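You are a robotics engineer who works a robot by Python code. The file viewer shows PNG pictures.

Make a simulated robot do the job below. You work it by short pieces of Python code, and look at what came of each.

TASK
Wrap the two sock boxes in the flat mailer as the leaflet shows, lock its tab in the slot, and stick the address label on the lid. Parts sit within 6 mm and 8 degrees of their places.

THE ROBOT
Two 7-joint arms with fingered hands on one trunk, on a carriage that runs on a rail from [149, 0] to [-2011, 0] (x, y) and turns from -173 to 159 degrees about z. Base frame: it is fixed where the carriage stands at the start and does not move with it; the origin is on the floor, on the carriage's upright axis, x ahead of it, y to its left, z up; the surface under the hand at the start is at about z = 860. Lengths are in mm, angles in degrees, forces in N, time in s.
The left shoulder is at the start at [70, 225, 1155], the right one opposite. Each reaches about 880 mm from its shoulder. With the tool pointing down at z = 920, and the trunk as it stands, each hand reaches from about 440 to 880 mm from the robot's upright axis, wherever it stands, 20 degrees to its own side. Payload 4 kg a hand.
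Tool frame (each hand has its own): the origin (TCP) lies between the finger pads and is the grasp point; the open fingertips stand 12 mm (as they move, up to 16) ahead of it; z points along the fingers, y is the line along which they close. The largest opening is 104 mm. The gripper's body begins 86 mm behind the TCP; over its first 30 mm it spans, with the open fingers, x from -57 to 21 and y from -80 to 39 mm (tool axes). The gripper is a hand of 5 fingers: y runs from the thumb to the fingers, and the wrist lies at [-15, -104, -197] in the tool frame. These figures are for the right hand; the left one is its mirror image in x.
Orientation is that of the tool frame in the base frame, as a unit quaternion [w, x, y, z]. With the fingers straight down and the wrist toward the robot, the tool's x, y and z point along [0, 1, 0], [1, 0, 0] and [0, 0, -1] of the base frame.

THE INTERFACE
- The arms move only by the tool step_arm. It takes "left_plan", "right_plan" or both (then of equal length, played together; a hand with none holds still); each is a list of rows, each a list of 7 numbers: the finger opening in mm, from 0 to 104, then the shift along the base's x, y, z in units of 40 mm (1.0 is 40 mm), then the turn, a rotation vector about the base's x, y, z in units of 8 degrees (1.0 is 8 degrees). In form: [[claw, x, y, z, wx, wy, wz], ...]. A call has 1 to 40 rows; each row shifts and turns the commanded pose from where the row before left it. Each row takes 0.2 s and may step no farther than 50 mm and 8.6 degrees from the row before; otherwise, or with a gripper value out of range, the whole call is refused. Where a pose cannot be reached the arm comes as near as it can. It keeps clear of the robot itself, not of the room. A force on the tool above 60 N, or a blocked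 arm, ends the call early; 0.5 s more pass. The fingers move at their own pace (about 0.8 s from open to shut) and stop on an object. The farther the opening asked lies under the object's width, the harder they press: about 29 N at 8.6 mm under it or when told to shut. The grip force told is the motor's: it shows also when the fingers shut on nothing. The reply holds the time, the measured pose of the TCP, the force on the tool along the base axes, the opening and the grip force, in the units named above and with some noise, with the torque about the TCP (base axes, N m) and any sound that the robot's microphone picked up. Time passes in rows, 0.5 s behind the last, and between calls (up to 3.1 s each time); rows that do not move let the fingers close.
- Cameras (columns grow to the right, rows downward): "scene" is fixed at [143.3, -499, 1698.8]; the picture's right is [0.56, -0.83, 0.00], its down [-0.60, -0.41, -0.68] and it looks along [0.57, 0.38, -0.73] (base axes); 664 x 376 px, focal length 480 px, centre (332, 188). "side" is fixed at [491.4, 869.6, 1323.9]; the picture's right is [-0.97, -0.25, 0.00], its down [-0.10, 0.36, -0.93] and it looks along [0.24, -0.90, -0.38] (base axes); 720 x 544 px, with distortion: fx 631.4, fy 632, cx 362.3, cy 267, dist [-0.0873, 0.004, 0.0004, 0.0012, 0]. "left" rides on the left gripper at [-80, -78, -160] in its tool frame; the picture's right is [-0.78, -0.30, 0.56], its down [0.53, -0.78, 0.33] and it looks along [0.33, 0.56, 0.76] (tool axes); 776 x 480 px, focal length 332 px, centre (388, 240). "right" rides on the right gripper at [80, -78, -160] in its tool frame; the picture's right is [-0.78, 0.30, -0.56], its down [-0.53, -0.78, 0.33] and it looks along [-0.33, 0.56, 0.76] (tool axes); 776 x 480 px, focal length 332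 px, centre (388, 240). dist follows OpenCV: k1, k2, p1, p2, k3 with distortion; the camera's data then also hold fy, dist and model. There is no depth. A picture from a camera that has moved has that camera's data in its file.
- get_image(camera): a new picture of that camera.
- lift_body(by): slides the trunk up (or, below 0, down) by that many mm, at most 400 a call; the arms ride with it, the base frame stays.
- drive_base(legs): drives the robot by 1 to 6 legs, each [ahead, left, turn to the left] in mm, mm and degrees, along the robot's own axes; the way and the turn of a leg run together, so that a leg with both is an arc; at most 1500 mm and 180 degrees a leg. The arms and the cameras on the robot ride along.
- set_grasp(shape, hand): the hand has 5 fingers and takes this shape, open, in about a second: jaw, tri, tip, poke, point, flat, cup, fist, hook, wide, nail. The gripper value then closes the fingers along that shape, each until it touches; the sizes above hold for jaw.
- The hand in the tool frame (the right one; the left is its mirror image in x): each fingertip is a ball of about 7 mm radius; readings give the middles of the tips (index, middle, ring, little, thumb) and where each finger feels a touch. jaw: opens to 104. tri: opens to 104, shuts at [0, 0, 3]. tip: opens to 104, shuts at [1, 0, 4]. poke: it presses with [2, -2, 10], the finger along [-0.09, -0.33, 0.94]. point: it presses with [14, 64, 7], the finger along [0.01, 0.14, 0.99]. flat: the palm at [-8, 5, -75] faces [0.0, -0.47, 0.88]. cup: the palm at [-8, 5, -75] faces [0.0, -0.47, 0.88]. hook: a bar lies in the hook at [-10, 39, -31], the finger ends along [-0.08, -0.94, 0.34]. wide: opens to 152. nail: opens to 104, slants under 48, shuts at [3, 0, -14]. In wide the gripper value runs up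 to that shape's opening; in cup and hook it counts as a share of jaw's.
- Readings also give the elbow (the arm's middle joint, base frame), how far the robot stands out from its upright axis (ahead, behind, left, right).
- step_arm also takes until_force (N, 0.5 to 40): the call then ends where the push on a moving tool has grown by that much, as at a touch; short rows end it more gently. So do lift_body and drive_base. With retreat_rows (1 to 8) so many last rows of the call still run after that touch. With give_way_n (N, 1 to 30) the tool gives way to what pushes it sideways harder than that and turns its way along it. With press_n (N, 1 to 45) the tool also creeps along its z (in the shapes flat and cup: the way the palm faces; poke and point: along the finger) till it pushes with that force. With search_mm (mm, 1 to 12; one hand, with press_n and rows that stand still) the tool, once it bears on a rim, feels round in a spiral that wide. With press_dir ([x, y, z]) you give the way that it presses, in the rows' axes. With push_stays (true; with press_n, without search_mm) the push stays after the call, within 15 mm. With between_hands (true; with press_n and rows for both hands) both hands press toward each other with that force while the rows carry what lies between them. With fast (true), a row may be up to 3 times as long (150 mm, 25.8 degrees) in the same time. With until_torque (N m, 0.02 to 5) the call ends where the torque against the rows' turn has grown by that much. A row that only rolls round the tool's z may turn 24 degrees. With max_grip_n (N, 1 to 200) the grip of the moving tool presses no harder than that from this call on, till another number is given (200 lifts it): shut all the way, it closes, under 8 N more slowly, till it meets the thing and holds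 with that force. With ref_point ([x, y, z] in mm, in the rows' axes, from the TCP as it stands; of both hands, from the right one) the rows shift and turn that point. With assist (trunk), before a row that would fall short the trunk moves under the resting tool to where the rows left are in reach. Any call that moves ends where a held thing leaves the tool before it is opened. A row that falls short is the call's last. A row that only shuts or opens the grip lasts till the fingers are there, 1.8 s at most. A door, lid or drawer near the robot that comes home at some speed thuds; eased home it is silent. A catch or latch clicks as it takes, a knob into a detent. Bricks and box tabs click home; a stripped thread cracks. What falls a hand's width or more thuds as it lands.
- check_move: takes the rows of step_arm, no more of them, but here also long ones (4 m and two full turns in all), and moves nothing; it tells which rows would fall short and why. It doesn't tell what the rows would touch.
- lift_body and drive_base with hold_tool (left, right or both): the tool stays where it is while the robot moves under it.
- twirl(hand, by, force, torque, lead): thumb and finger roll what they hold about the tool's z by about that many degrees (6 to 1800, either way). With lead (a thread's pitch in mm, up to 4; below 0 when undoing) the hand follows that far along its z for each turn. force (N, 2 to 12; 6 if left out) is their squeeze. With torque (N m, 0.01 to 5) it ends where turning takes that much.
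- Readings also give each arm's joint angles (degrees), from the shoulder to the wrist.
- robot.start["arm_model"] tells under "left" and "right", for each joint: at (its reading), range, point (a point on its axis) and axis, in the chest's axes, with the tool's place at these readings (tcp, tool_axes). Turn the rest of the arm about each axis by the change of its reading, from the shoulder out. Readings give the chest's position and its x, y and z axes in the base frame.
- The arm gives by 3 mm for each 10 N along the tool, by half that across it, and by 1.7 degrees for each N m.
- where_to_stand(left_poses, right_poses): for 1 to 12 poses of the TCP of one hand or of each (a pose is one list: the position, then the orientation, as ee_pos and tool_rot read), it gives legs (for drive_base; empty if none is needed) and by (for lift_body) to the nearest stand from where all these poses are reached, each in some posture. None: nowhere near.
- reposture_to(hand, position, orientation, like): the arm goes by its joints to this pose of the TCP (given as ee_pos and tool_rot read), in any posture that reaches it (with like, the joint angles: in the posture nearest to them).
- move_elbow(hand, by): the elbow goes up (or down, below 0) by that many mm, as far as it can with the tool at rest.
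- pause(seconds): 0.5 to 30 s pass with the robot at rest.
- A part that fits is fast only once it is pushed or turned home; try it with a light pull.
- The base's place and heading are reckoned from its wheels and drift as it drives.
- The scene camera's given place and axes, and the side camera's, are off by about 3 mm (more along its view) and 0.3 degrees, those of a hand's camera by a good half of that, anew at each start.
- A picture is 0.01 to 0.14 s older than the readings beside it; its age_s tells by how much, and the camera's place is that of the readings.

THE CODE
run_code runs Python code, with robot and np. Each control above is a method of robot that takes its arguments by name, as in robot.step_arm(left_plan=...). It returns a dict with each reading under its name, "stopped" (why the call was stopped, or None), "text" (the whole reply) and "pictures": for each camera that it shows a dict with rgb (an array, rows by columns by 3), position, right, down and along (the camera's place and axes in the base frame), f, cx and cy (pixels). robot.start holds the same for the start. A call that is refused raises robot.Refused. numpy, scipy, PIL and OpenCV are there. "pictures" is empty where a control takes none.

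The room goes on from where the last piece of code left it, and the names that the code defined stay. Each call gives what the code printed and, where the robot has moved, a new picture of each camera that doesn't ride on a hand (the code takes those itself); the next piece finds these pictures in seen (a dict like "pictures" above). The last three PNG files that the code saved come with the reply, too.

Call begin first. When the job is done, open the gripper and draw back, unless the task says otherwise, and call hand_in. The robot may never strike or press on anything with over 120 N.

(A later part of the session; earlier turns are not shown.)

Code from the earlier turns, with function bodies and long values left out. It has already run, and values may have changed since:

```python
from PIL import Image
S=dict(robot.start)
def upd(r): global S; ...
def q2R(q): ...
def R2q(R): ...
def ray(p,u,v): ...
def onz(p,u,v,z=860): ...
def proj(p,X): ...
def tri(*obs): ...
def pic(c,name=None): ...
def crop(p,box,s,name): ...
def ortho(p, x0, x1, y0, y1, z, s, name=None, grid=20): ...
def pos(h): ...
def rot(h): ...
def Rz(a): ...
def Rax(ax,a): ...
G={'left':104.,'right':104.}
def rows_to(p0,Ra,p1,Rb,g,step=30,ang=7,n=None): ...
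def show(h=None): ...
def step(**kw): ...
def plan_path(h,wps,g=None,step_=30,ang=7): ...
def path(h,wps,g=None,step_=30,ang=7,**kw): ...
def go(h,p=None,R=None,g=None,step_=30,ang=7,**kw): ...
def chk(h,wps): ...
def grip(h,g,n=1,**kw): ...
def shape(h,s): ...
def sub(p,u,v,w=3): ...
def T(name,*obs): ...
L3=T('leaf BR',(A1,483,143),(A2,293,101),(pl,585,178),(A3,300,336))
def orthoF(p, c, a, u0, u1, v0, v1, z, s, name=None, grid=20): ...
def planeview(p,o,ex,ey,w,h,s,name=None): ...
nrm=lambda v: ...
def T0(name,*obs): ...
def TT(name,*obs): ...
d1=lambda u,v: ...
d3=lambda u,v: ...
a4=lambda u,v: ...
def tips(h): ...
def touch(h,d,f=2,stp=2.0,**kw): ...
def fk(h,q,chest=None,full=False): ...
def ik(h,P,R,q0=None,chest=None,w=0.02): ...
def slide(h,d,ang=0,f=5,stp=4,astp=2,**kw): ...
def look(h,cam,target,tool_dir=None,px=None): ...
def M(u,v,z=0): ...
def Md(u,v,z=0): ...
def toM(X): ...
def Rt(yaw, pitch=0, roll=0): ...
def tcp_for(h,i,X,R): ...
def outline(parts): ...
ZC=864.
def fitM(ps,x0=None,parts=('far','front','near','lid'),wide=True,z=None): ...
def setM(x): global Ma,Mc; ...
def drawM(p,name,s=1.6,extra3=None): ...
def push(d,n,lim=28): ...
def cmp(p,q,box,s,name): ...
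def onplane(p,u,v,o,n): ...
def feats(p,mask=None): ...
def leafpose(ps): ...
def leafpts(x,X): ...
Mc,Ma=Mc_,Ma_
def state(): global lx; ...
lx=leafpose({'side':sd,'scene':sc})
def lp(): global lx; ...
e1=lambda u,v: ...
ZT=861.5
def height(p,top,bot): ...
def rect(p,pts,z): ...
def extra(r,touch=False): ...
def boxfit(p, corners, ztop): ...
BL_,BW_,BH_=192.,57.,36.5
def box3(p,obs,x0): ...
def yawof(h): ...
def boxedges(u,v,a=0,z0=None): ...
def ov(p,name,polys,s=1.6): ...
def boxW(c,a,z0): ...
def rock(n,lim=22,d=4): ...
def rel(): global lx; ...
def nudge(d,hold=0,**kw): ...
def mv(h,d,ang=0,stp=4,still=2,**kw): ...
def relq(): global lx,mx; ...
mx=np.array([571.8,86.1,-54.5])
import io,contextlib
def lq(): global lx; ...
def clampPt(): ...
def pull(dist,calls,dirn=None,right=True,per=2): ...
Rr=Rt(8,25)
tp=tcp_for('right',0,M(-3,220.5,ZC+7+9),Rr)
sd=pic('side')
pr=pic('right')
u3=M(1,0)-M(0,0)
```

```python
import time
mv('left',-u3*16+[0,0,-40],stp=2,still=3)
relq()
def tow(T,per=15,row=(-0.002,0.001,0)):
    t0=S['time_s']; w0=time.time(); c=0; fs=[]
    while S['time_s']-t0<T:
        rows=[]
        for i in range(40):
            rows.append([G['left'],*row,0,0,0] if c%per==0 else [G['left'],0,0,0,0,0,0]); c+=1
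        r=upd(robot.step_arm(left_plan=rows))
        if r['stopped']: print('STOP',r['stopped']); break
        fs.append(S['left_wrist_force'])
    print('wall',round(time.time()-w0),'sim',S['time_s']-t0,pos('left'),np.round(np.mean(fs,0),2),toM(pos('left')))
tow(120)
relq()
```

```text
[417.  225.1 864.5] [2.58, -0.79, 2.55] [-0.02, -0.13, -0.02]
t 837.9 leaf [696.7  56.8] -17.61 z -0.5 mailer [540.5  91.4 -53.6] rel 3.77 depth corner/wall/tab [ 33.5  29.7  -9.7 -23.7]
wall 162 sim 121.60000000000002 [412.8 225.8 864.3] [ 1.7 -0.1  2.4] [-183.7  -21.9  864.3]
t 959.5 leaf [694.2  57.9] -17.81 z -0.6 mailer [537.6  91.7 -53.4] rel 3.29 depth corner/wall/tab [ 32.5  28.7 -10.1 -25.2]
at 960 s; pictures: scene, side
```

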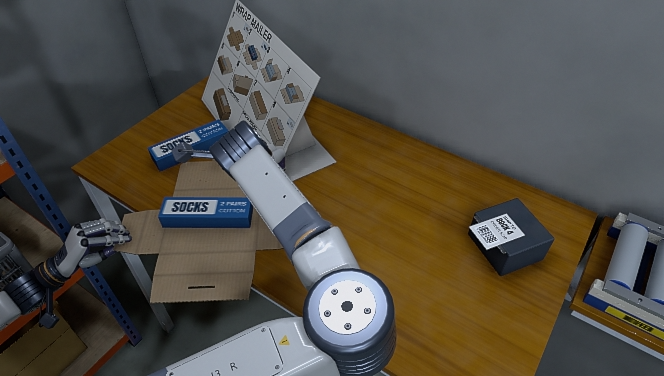

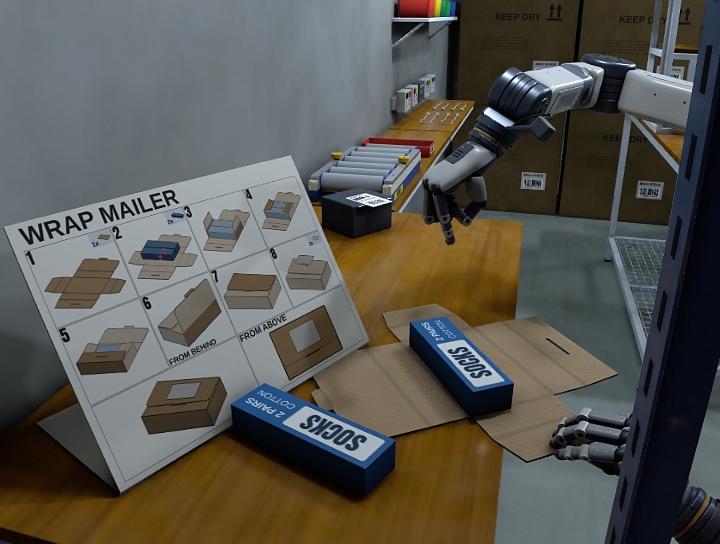

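```python
w0=time.time(); r=upd(robot.pause(seconds=10)); print(time.time()-w0)
shape('right','jaw')
Rl=Rt(60,20)
chk('right',[(np.array([640,-170,1010.]),Rt(45,10)),(np.array([740,-120,990.]),Rl)])
path('right',[(np.array([640,-170,1010.]),Rt(45,10)),(np.array([740,-120,990.]),Rl)],g=90)
pr=pic('right','r')
```

```text
19.72916531562805
every row is in reach
right fingertips at the last pose, as now bent (base frame): [[762.0, -71.0, 1006.0], [777.0, -78.0, 1007.0], [789.0, -89.0, 1009.0], [800.0, -103.0, 1026.0], [713.0, -166.0, 969.0]]
at 973 s; pictures: scene, side, r.png
```

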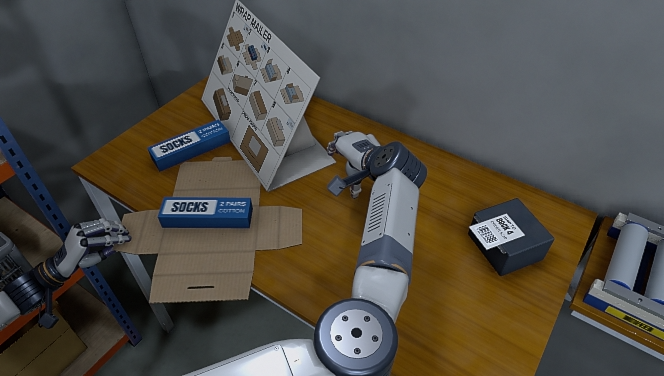

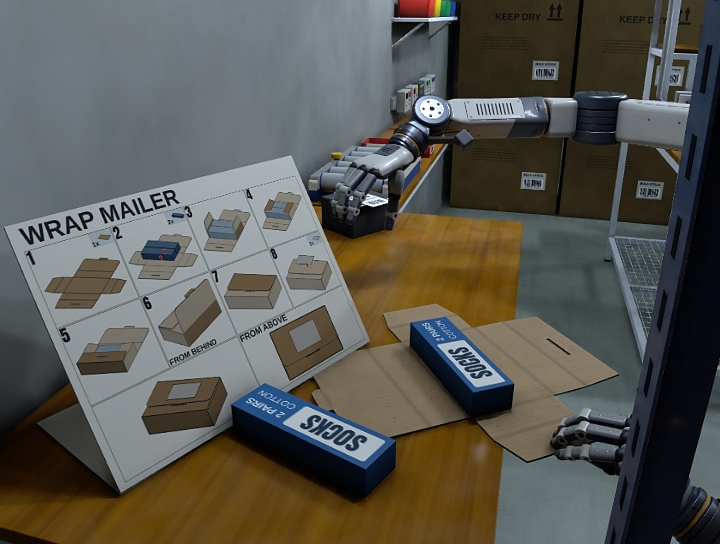

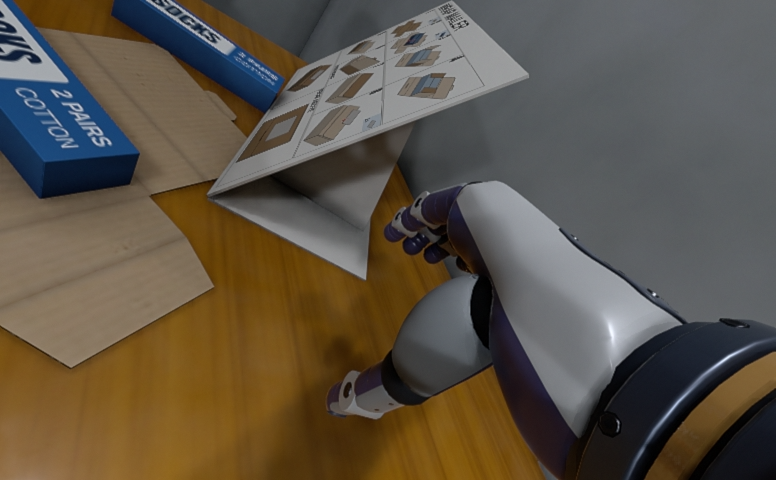

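```python
for nm,(u,v) in dict(BR=(208,196),backR=(366,279),wedge_back=(369,232),wedge_front=(272,176)).items():
    print(nm,onz(pr,u,v,863.5))
BRh=onz(pr,208,196,863.5); bRh=onz(pr,366,279,863.5)
nn=(bRh-BRh)/np.linalg.norm(bRh-BRh); tt=np.array([-nn[1],nn[0],0]); print(np.degrees(np.arctan2(nn[1],nn[0])))
for u,v in[(366,279),(369,232),(272,176)]:
    X=onz(pr,u,v,863.5)-BRh; print(X@nn,X@tt)
setM(mx)
Rg=Rt(Ma+88)
path('right',[(np.array([640,-120,1000.]),Rt(45,5)),(M(-11,30,965),Rg)],g=90)
pr=pic('right')
ov(pr,'r',boxW(M(-11,30),Ma-2.5,ZC))
```

```text
BR [696.5  62.4 863.5]
backR [870.  -15.6 863.5]
wedge_back [905.2  64.2 863.5]
wedge_front [770.1 120.4 863.5]
-24.208211024143772
190.19532390163124 9.488326958735857e-16
189.54014029896643 87.17454629513698
43.30757931186711 83.02860709847786
at 976 s; pictures: scene, side, r.png
```

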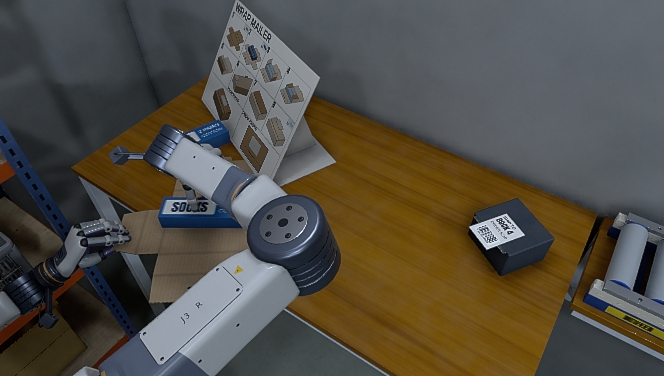

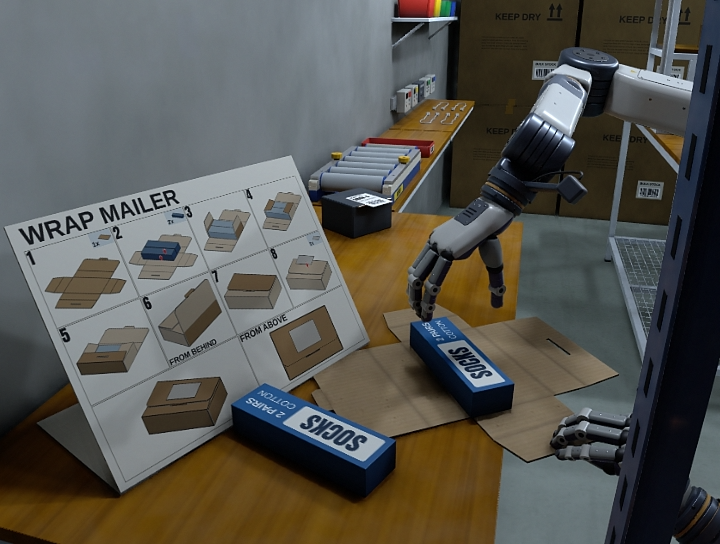

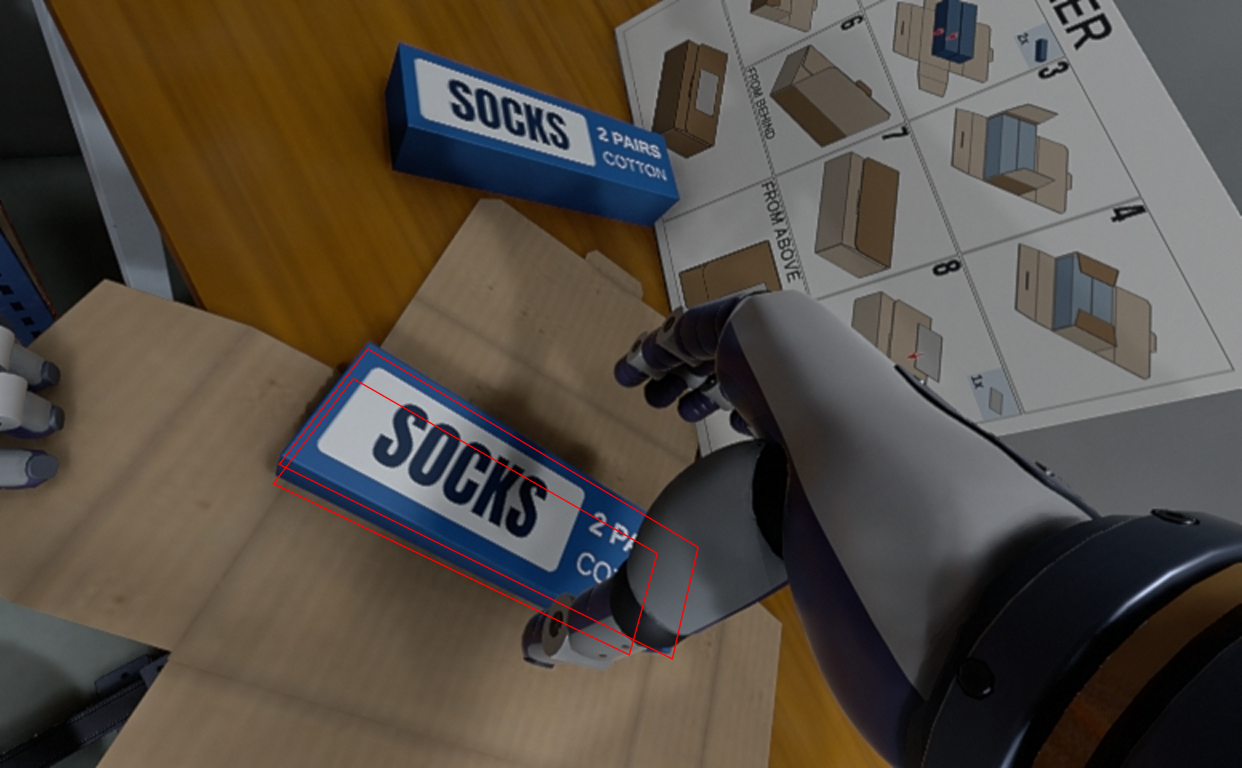

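```python
go('right',M(-11,32,915),Rg); go('right',M(-11,32,882),Rg,step_=10); show('right')
grip('right',30,3,max_grip_n=25); show('right')
go('right',pos('right')+[0,0,20],step_=8); go('right',pos('right')+[0,0,30],step_=10)
show('right')
Rp=Rt(66)
path('right',[(np.array([580,-100,935.]),Rt(45)),(np.array([680,-170,925.]),Rt(60))],step_=20,ang=5)
tgt=BRh+nn*121+tt*22; tgt[2]=890
chk('right',[(tgt-tt*130,Rp),(tgt,Rp)])
pic('right','r');show()
```

```text
right pos [557.7 119.5 882. ] F [0.5, 0.4, -0.6] T [-0.05, 0.01, 0.04] gap 88.4 gf 0.1 J [96.2, 33.5, -111.0, 96.9, 58.8, -50.7, 64.0]
right pos [557.9 119.2 881.9] F [0.0, -0.8, 0.8] T [-0.02, 0.03, 0.05] gap 45.5 gf 25.0 J [96.2, 33.5, -111.0, 96.9, 58.8, -50.6, 63.9]
right pos [557.1 118.6 932.4] F [0.6, 0.0, -0.3] T [-0.02, 0.0, -0.04] gap 45.1 gf 24.8 J [101.0, 34.4, -109.2, 98.1, 64.9, -53.8, 60.5]
right hand would fall short: row 2 (row 2: joint 4 at its end (1 is at the shoulder); short by 109.0 mm and 0.0 degrees; no clear posture reaches the last pose from here; with assist the robot looks for a place from which the rows are in reach)
right fingertips at the last pose, as now bent (base frame): [[823.0, 63.0, 887.0], [839.0, 56.0, 887.0], [853.0, 48.0, 891.0], [866.0, 42.0, 902.0], [802.0, 0.0, 888.0]]
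left pos [413.1 226.  865.7] F [0.7, 0.2, 1.9] T [0.03, -0.09, -0.02] gap 0.0 gf 25.0 J [-0.3, 22.6, -24.6, 98.4, -14.6, 31.0, 38.6]
right pos [ 680.7 -168.   923.4] F [0.6, -0.5, -1.2] T [0.0, 0.0, 0.0] gap 44.7 gf 25.2 J [96.2, 61.1, -106.1, 70.1, 120.7, -50.9, -42.1]
at 986 s; pictures: scene, side, r.png
```

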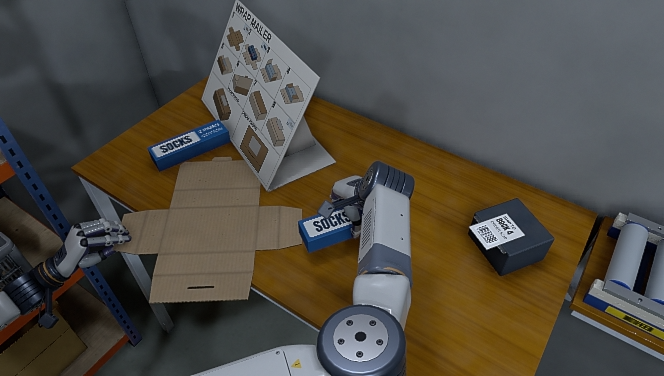

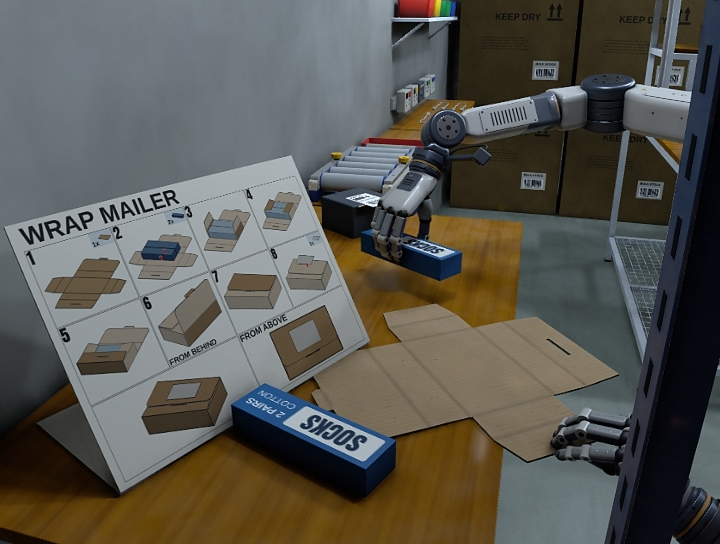

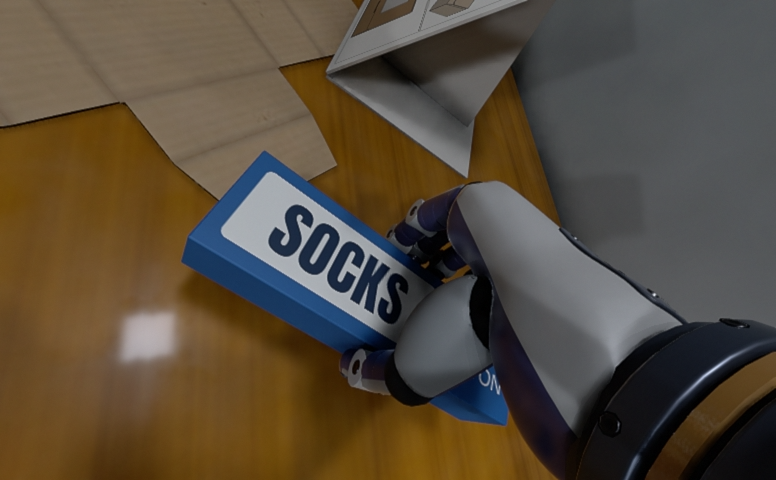

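```python
def drive_x(dx,turn=0,hold=None):
    h=np.radians(S['robot x, y, heading'][2]); legs=[]
    if dx: legs.append([float(dx*np.cos(h)),float(-dx*np.sin(h)),0])
    if turn: legs.append([0,0,float(turn)])
    r=upd(robot.drive_base(legs=legs,**({'hold_tool':hold} if hold else {}))); extra(r)
    print(r['stopped'],S['robot x, y, heading'],S['left_elbow'],S['right_elbow']); return r
grip('left',30,3)
drive_x(125,hold='both'); show()
pr=pic('right','r')
chk('right',[(tgt-tt*130,Rp),(tgt,Rp)])
```

```text
None [63.9, 0.2, 20.0] [-92.1, 355.4, 871.7] [400.0, -468.9, 1161.3]
left pos [412.6 225.8 864.9] F [-0.2, 0.4, -0.6] T [0.0, -0.02, 0.0] gap 29.1 gf 0.1 J [-22.8, 29.1, -16.6, 113.6, -12.0, 36.2, 33.7]
right pos [ 680.4 -168.   923.7] F [0.3, 0.6, -1.2] T [0.02, -0.01, -0.02] gap 44.8 gf 25.2 J [100.1, 79.5, -107.2, 103.6, 103.0, -47.2, -21.7]
every row is in reach
right fingertips at the last pose, as now bent (base frame): [[823.0, 63.0, 887.0], [838.0, 55.0, 887.0], [854.0, 48.0, 891.0], [866.0, 42.0, 903.0], [801.0, 1.0, 888.0]]
at 991 s; pictures: scene, side, r.png
```

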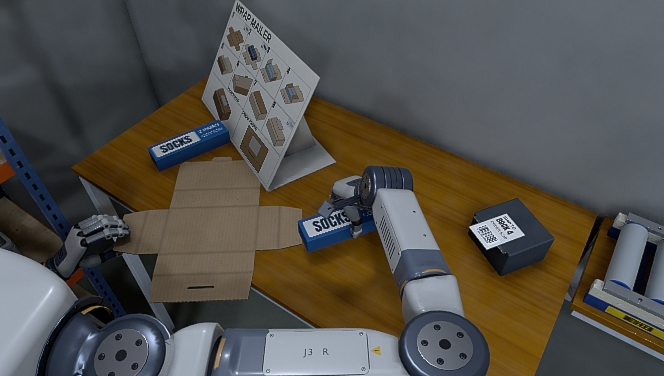

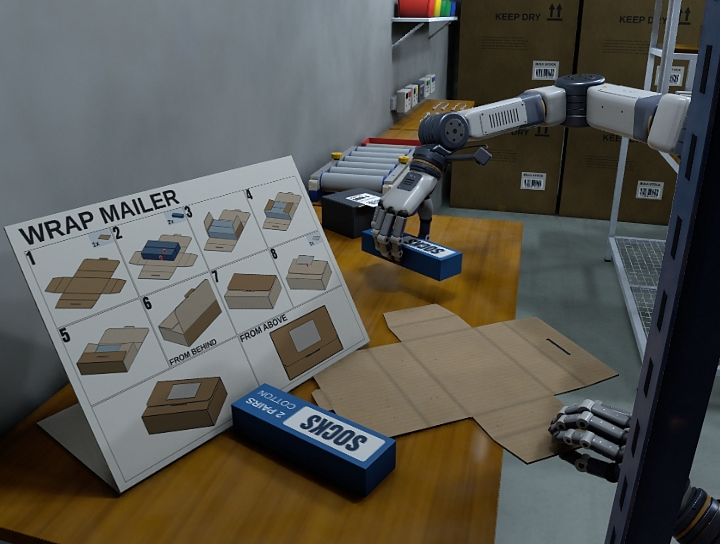

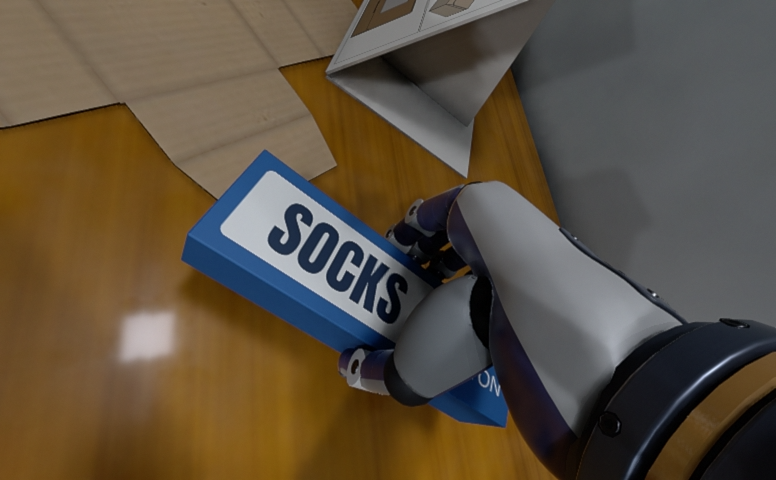

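```python
tgt=BRh+nn*132+tt*20; tgt[2]=891
path('right',[(tgt-tt*130+[0,0,15],Rp),(tgt-tt*75,Rp)],step_=15)
pr=pic('right','r0')
r=touch('right',tt*75,f=2.5,stp=4)
r=touch('right',[0,0,-13],f=1.2,stp=1)
pr=pic('right','r'); lq(); print(lx)
```

```text
touch: None [825.6  26.4 889.8] F [-0.1, 0.1, -0.3]
   > stopped in row 12 (right hand): the force on the tool changed by as much as was asked; the commanded pose now lies on the row's line, as far along as the tool got
touch: stopped in row 12 (right hand): the force on the tool changed by as much as was asked; the commanded pose now lies on the row's line, as far along as the tool got [823.8  26.5 882.3] F [-0.5, 0.5, -0.6]
[-105.8  -10.5   -0.5    0.1   -0.1  -17.9]
at 1001 s; pictures: scene, side, r0.png, r.png
```

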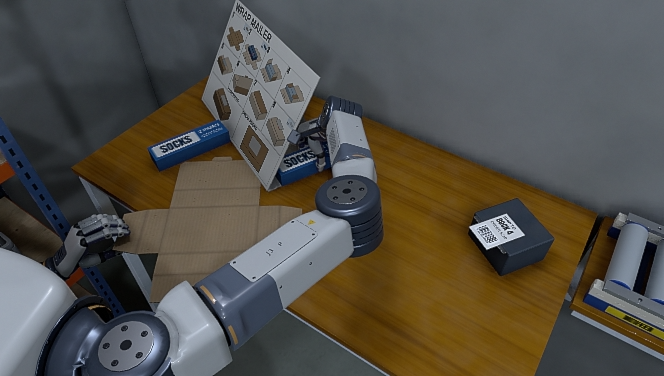

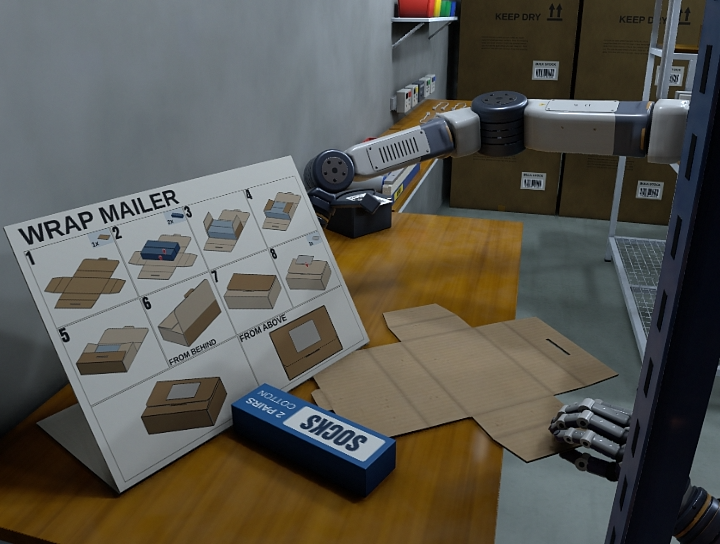

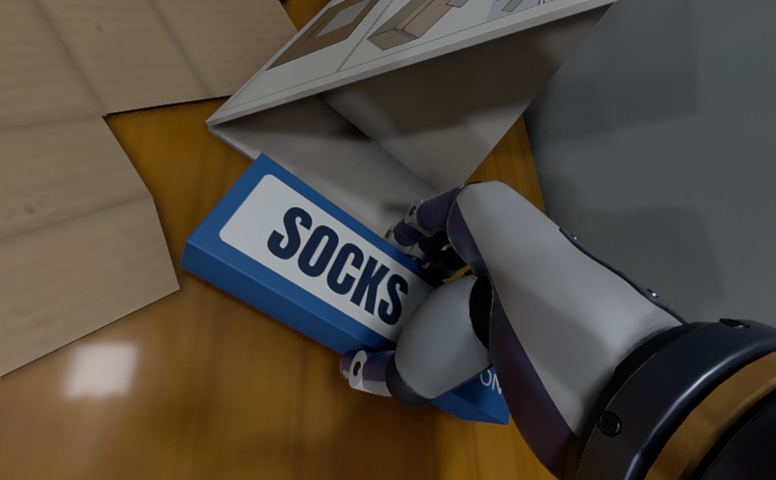

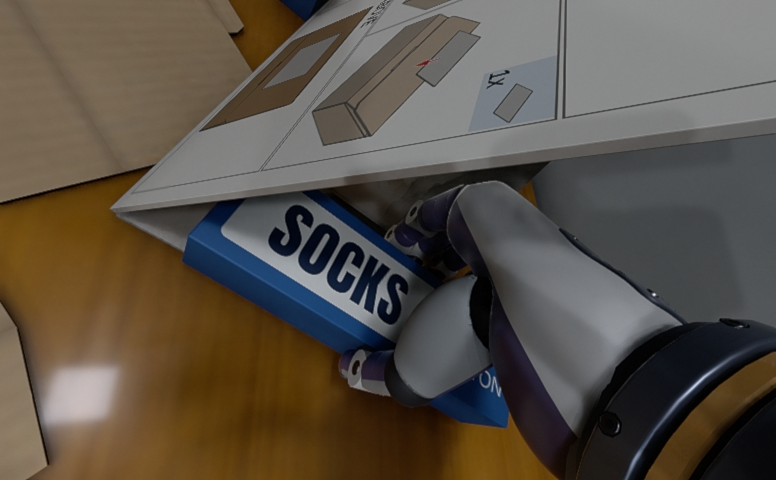

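```python
grip('right',72,3)
go('right',pos('right')+[0,0,40],step_=8); show('right')
go('right',pos('right')-tt*120,step_=15)
pr=pic('right','r0')
sc=pic('scene'); sd=pic('side')
# box B top corners from side camera
cs=[onz(sd,u,v,ZT+BH_) for u,v in [(231,405),(263,383),(395,441),(365,468)]]; print(np.round(cs,1))
cB=np.mean(cs,0); d=(cs[0]+cs[1]-cs[2]-cs[3]); aB=np.degrees(np.arctan2(d[1],d[0])); print(cB,aB)
RB=Rt(aB+90)
wps=[(np.array([640,-80,1000.]),Rt(60)),(np.array([600,120,1000.]),Rt(65)),(np.r_[cB[:2]-[25,20],960],RB),(np.r_[cB[:2],879],RB)]
chk('right',wps)
```

```text
right pos [824.7  24.4 922. ] F [0.2, -1.3, 0.8] T [-0.01, 0.03, 0.03] gap 72.9 gf 0.0 J [91.6, 36.4, -100.8, 57.1, 116.4, -50.2, -34.4]
[[797.7 309.4 898. ]
 [780.  255.2 898. ]
 [598.  325.3 898. ]
 [618.2 375.7 898. ]]
[698.5 316.4 898. ] -20.67991508779033
every row is in reach
right fingertips at the last pose, as now bent (base frame): [[707.0, 360.0, 876.0], [723.0, 354.0, 876.0], [739.0, 348.0, 880.0], [752.0, 344.0, 893.0], [682.0, 277.0, 877.0]]
at 1007 s; pictures: scene, side, r0.png
```

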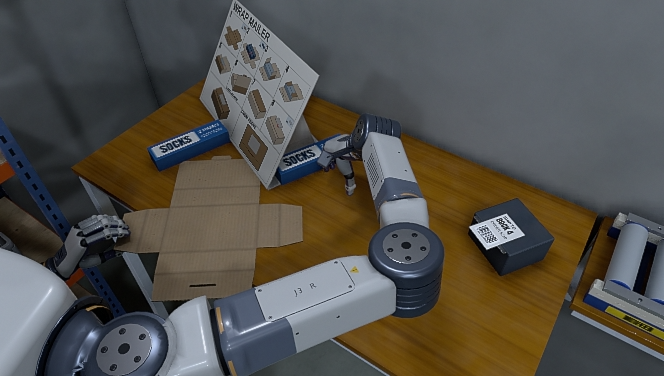

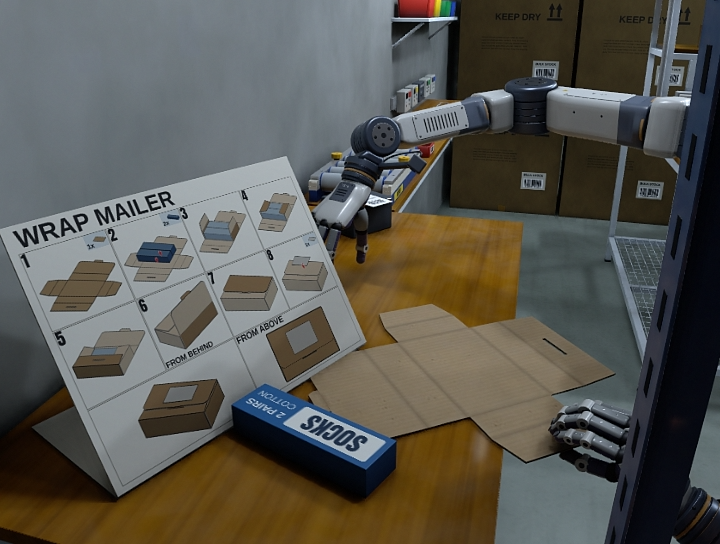

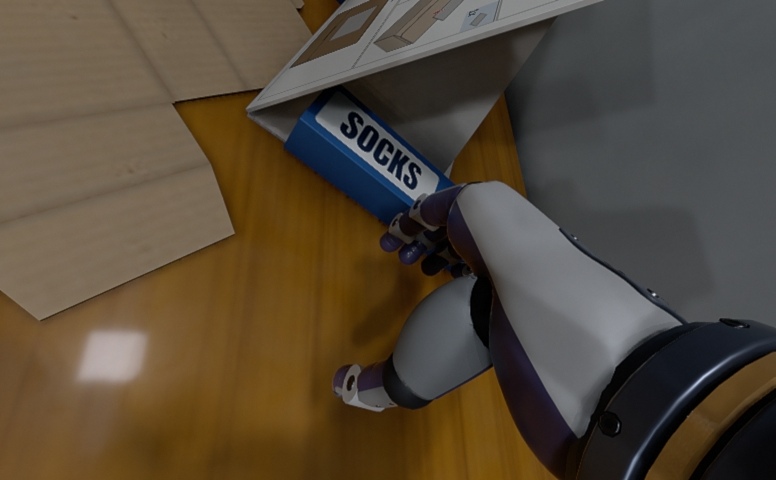

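```python
relq()
path('right',wps[:3],g=90)
pr=pic('right'); ov(pr,'r',boxW(cB,aB,ZT)); show('right')
```

```text
t 1007.0 leaf [697.8  62.3] -17.11 z -0.4 mailer [541.6  93.2 -52.4] rel 3.08 depth corner/wall/tab [ 33.2  29.3  -9.1 -24.7]
right pos [671.1 297.8 960.6] F [0.5, -0.3, 0.5] T [-0.02, -0.03, 0.0] gap 90.1 gf 0.1 J [94.5, 8.9, -98.0, 62.6, 94.7, -48.8, 4.9]
at 1012 s; pictures: scene, side, r.png
```

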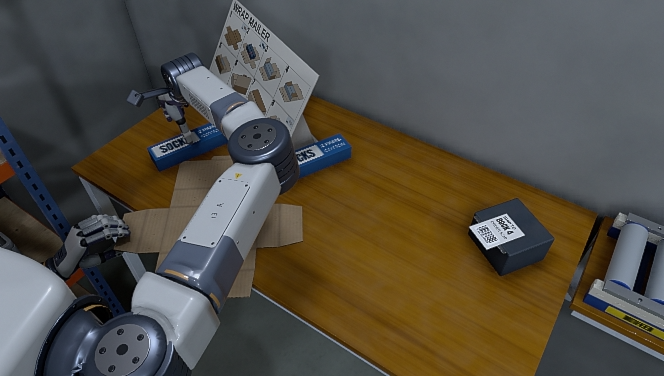

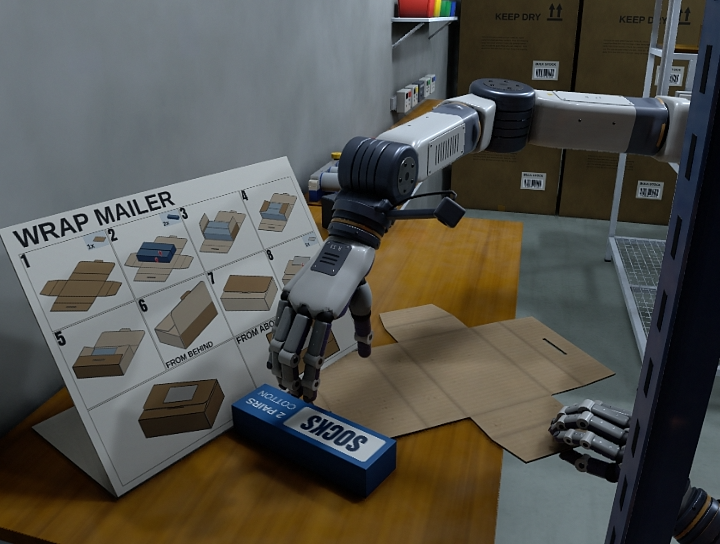

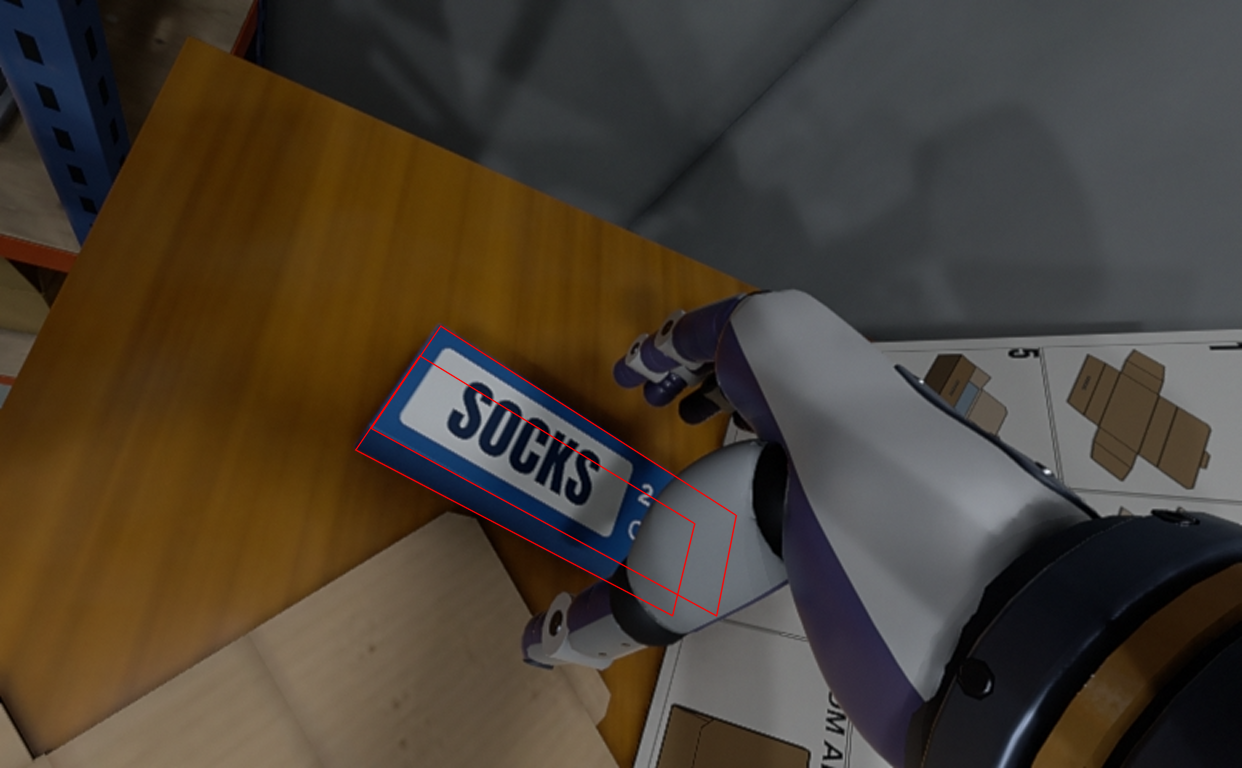

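```python
go('right',np.r_[cB[:2],915],RB); go('right',np.r_[cB[:2],880],RB,step_=10); show('right')
grip('right',30,3,max_grip_n=25); show('right')
go('right',pos('right')+[-8,3,20],step_=8); go('right',pos('right')+[-30,10,40],step_=12)
path('right',[(np.array([590,140,945.]),Rt(66)),(np.array([560,0,945.]),Rt(62)),(np.array([640,-130,945.]),Rt(62)),(tgt+nn*22-tt*120+[0,0,45],Rp)],step_=20,ang=5)
pr=pic('right','r'); show('right'); relq()
```

```text
right pos [699.4 317.2 879.8] F [0.5, -0.3, 0.1] T [-0.01, -0.02, 0.0] gap 90.1 gf 0.0 J [86.4, 1.5, -100.2, 46.5, 98.0, -43.5, -6.2]
right pos [699.2 317.2 879.7] F [-0.6, -0.2, -0.3] T [-0.02, -0.03, 0.02] gap 45.9 gf 25.6 J [86.4, 1.5, -100.2, 46.5, 98.0, -43.5, -6.2]
right pos [795.  -91.9 937.1] F [0.6, 0.2, -1.0] T [0.04, -0.01, 0.01] gap 44.9 gf 24.8 J [98.1, 54.4, -106.9, 71.9, 120.8, -50.5, -39.4]
t 1025.7 leaf [697.9  62.3] -17.11 z -0.4 mailer [541.5  93.5 -52.4] rel 3.04 depth corner/wall/tab [ 32.8  28.9  -9.4 -25.1]
at 1026 s; pictures: scene, side, r.png
```

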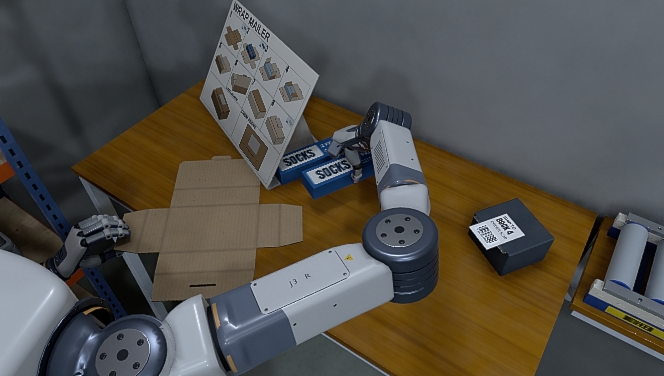

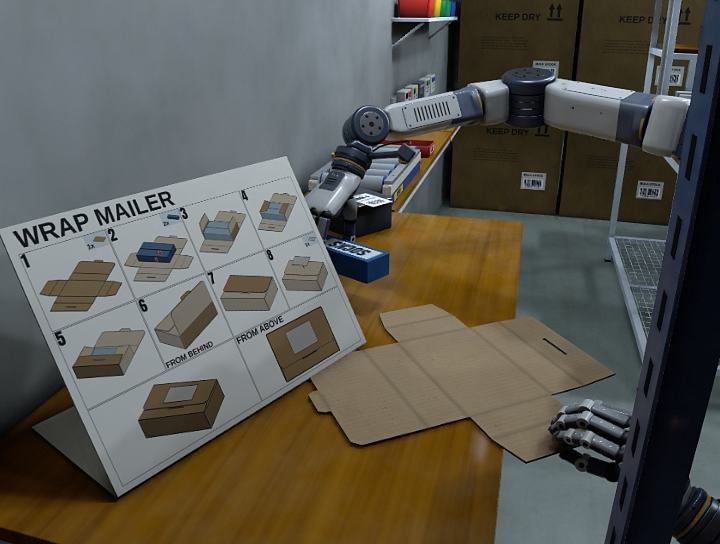

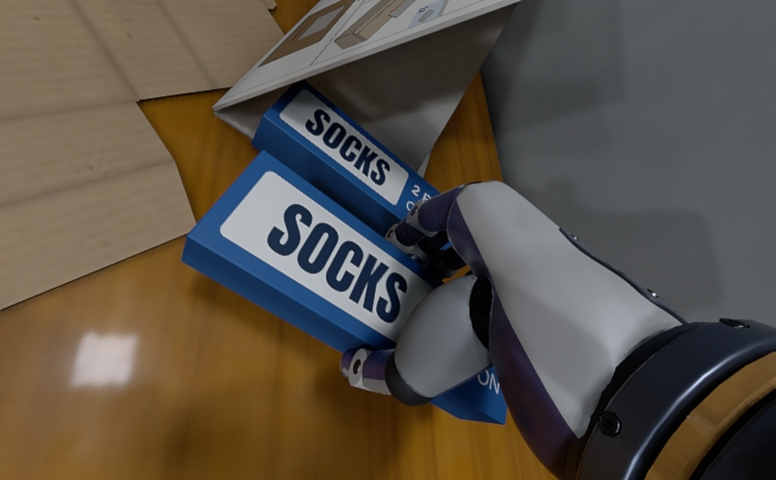

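```python
go('right',tgt+nn*22-tt*75+[0,0,38],Rp,step_=15)
r=touch('right',tt*71,f=2.5,stp=4)
r=touch('right',[0,0,-15],f=1.2,stp=1)
grip('right',66,3)
go('right',pos('right')+[0,0,36],step_=8); show('right')
go('right',pos('right')-tt*130,step_=15)
pr=pic('right','r'); relq(); setM(mx); print(toM(pos('left')))
```

```text
touch: None [843.6  13.6 928.8] F [0.6, 1.0, -0.5]
   > stopped in row 12 (right hand): the force on the tool changed by as much as was asked; the commanded pose now lies on the row's line, as far along as the tool got
touch: stopped in row 12 (right hand): the force on the tool changed by as much as was asked; the commanded pose now lies on the row's line, as far along as the tool got [844.5  13.9 921. ] F [1.2, 0.6, 0.8]
right pos [843.5  12.6 956.5] F [0.3, 0.4, -0.4] T [-0.01, 0.01, 0.0] gap 67.5 gf 0.1 J [95.1, 34.3, -102.3, 49.9, 121.7, -55.1, -39.3]
t 1038.9 leaf [698.   62.3] -17.17 z -0.4 mailer [541.7  93.6 -52.4] rel 3.0 depth corner/wall/tab [ 32.8  28.8  -9.4 -25.2]
[-183.1  -22.   863.4]
at 1039 s; pictures: scene, side, r.png
```

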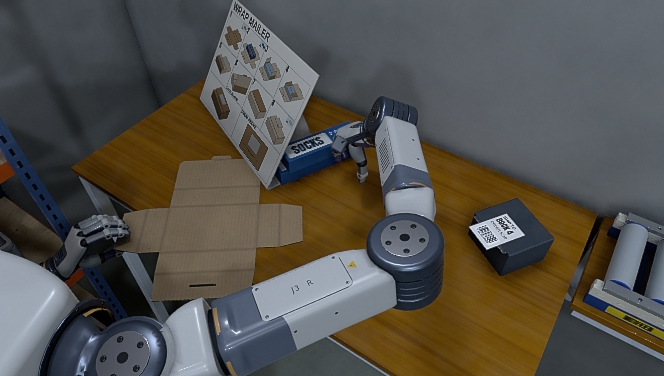

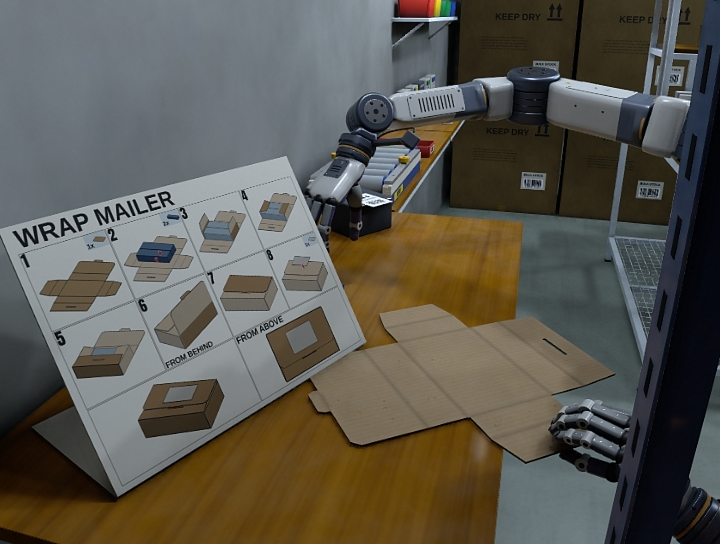

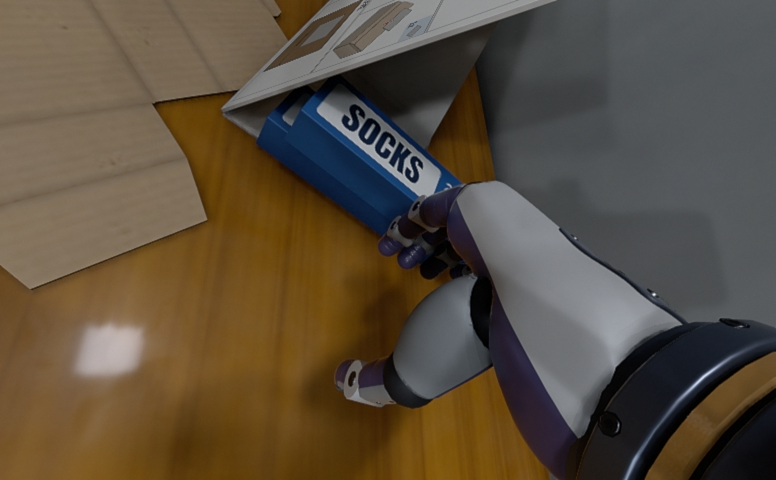

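```python
go('left',M(-178,-15,864.5),step_=4)
grip('left',0,2,max_grip_n=25); show('left')
mv('left',[-0.6,0.3,0],still=2)
relq()
tow(170,per=14)
relq()
```

```text
left pos [421.3 226.  865.2] F [0.6, -0.9, 2.2] T [0.08, -0.17, -0.03] gap 0.2 gf 25.0 J [-21.1, 29.2, -17.1, 113.9, -11.9, 34.9, 34.2]
[421.3 226.2 865. ] [0.17, -0.96, 2.21] [0.07, -0.18, -0.03]
t 1042.4 leaf [698.2  62.4] -17.18 z -0.6 mailer [542.1  94.5 -52.4] rel 3.01 depth corner/wall/tab [ 32.7  28.8  -9.5 -25.3]
wall 297 sim 170.69999999999982 [414.8 226.9 865.3] [ 0.7 -0.3  1.1] [-183.   -19.3  865.3]
t 1213.1 leaf [693.7  62.8] -16.89 z -0.4 mailer [536.3  94.6 -52.4] rel 3.27 depth corner/wall/tab [ 32.1  28.2 -10.5 -25.6]
at 1213 s; pictures: scene, side
```

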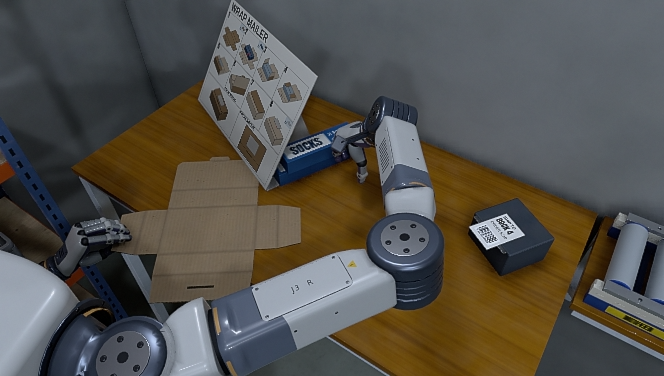

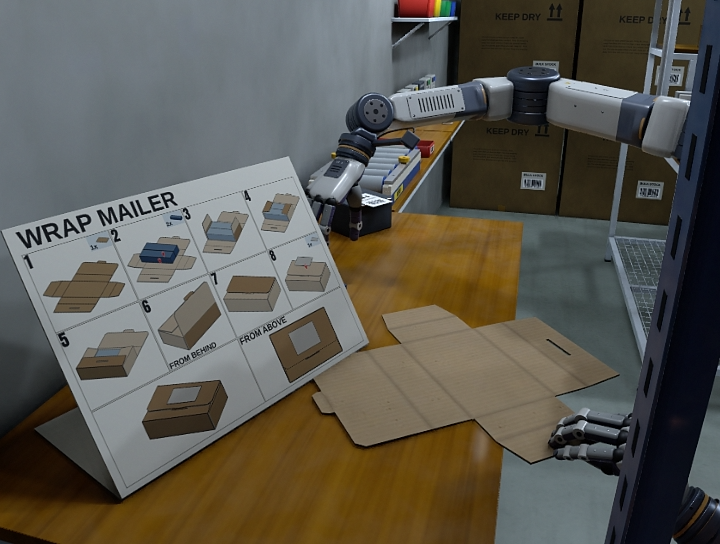

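```python
def tow2(dist,v=0.2,d=(-0.92,0.39)):
    d=np.array(d); n=int(dist/v/0.2); P=np.round(np.outer(np.arange(n+1),d)*v*0.2/0.04); D=np.diff(P,axis=0)*0.001
    t0=S['time_s']; w0=time.time(); fs=[]
    for i in range(0,n,40):
        rows=[[G['left'],float(a),float(b),0,0,0,0] for a,b in D[i:i+40]]
        r=upd(robot.step_arm(left_plan=rows))
        if r['stopped']: print('STOP',r['stopped']); break
        fs.append(S['left_wrist_force'])
    print('wall',round(time.time()-w0),'sim',round(S['time_s']-t0),pos('left'),np.round(np.mean(fs,0),2))
mv('left',[9.2,-3.9,0],stp=2,still=1); relq()
tow2(18,0.22); relq()
mv('left',np.array([0.92,-0.39,0])*17,stp=3,still=1); relq()
```

```text
[421.8 222.6 866.2] [1.54, -0.56, 1.14] [0.06, -0.12, 0.03]
t 1214.4 leaf [701.   60.7] -16.61 z -0.4 mailer [543.6  91.7 -52.2] rel 3.29 depth corner/wall/tab [ 32.3  28.4 -10.3 -25.4]
wall 155 sim 83 [421.8 222.7 865. ] [-0.8 -0.1  1. ]
t 1297.3 leaf [701.5  60.6] -16.58 z -0.4 mailer [544.4  91.4 -52.1] rel 3.29 depth corner/wall/tab [ 32.6  28.7 -10.  -25.1]
[438.6 214.3 865.6] [-0.06, -0.19, 1.04] [0.05, -0.11, -0.01]
t 1299.0 leaf [718.   56.5] -16.06 z -0.3 mailer [561.   85.9 -51.7] rel 3.35 depth corner/wall/tab [ 33.   29.1  -9.7 -24.6]
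at 1299 s; pictures: scene, side
```

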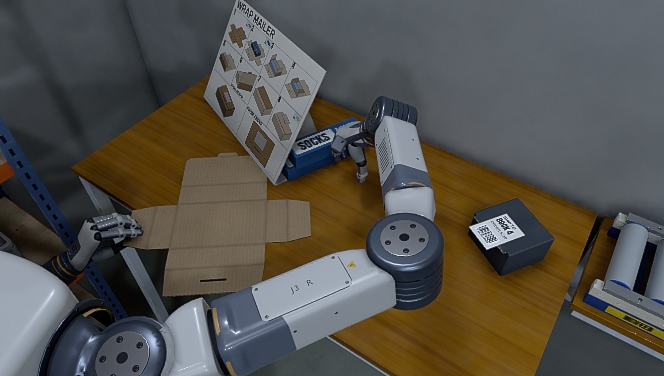

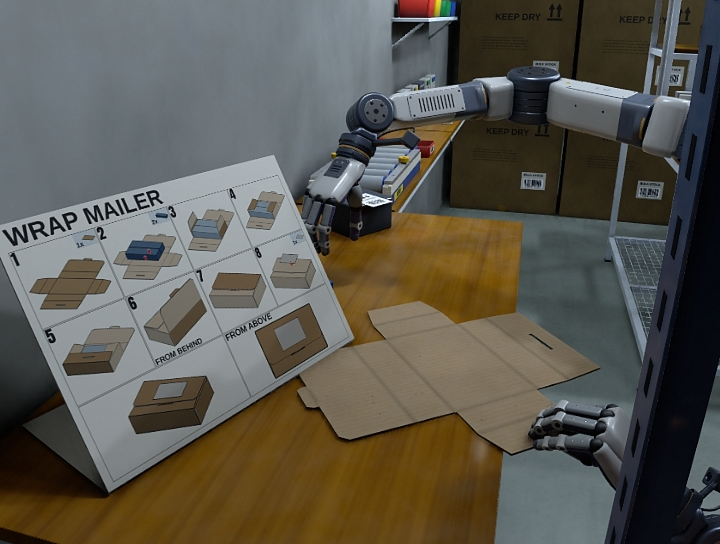

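```python
tow(100,per=5,row=(-0.005,0.002,0)); relq()
```

```text
wall 186 sim 106.5 [419.4 224.8 865.5] [ 1.9 -0.4  0.9] [-178.5  -16.9  865.5]
t 1405.5 leaf [699.3  61.5] -16.32 z -0.4 mailer [540.3  93.7 -52.3] rel 3.69 depth corner/wall/tab [ 31.1  27.3 -12.  -26.2]
at 1406 s; pictures: scene, side
```

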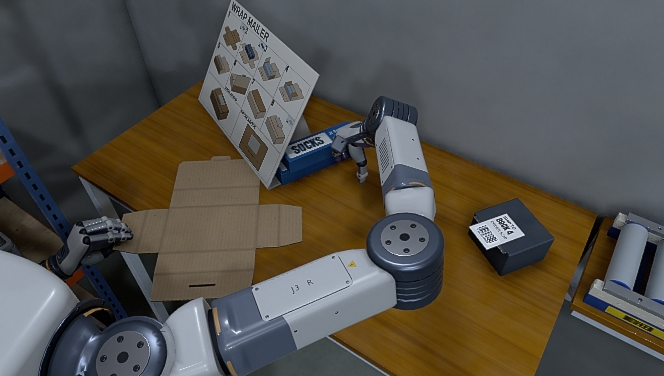

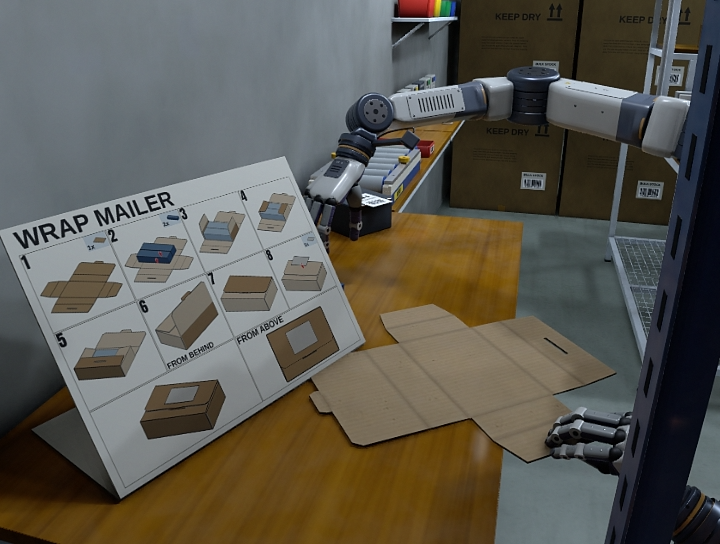

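```python
def relv():
    global lx,mx,dep
    sc=pic('scene'); sd=pic('side')
    with contextlib.redirect_stdout(io.StringIO()): lx=leafpose({'side':sd,'scene':sc})
    mx=fitM([sc,sd],x0=mx,wide=False)
    Rm=Rz(mx[2])[:2,:2]; BR=leafpts(lx,[L3])[0][:2]; a=np.radians(-5.65+lx[5]); n=np.array([np.cos(a),np.sin(a)])
    dep=np.array([(mx[:2]+Rm@q-BR)@n for q in ([101.5,204],[91,214.5],[101.5,118.5],[20,230])])
    ra=lx[5]-(mx[2]+32.25)
    print('t',S['time_s'],'leaf',BR,round(lx[5],1),'z',round(lx[2],1),'mailer',mx,'rel',round(ra,1),'dep',np.round(dep,1),'hand',np.round(mx[:2]*0+Rm.T@(pos('left')[:2]-mx[:2]),1))
    return BR,ra
def cycle(x0=716,v=0.36,stroke=26,lat=0):
    BR=leafpts(lx,[L3])[0][:2]
    back=max(0,(x0-BR[0])/0.92)
    if back>1: 
        with contextlib.redirect_stdout(io.StringIO()): mv('left',np.array([0.92,-0.39,0])*back+np.array([0.39,0.92,0])*lat,stp=4,still=0)
    n=int(stroke/v/0.2); per=max(1,int(round(0.215/(v*0.2)))); fs=[]
    rows=[[G['left'],-0.005,0.002,0,0,0,0] if c%per==0 else [G['left'],0,0,0,0,0,0] for c in range(n)]
    for i in range(0,n,39):
        r=upd(robot.step_arm(left_plan=rows[i:i+39]))
        if r['stopped']: print('STOP',r['stopped']); break
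        fs.append(S['left_wrist_force'])
    print('F',np.round(np.mean(fs,0),2),end=' ')
    return relv()
w0=time.time()
for i in range(3):
    cycle()
print(time.time()-w0)
```

```text
F [ 2.3 -0.5  1.1] t 1480.4 leaf [691.3  65.1] -16.7 z -0.3 mailer [531.7  98.1 -52.5] rel 3.6 dep [ 30.2  26.5 -12.8 -27.1] hand [-178.1  -16.6]
F [ 2.1 -0.6  1.4] t 1555.5 leaf [692.3  65.8] -16.8 z -0.4 mailer [531.6  99.7 -52.8] rel 3.7 dep [ 29.1  25.3 -14.1 -28.1] hand [-178.9  -14.2]
F [ 2.1 -0.7  1.1] t 1630.9 leaf [692.8  67.2] -16.7 z -0.4 mailer [531.7 101.1 -52.6] rel 3.6 dep [ 28.5  24.7 -14.6 -28.9] hand [-180.   -15.5]
443.3415665626526
at 1631 s; pictures: scene, side
```

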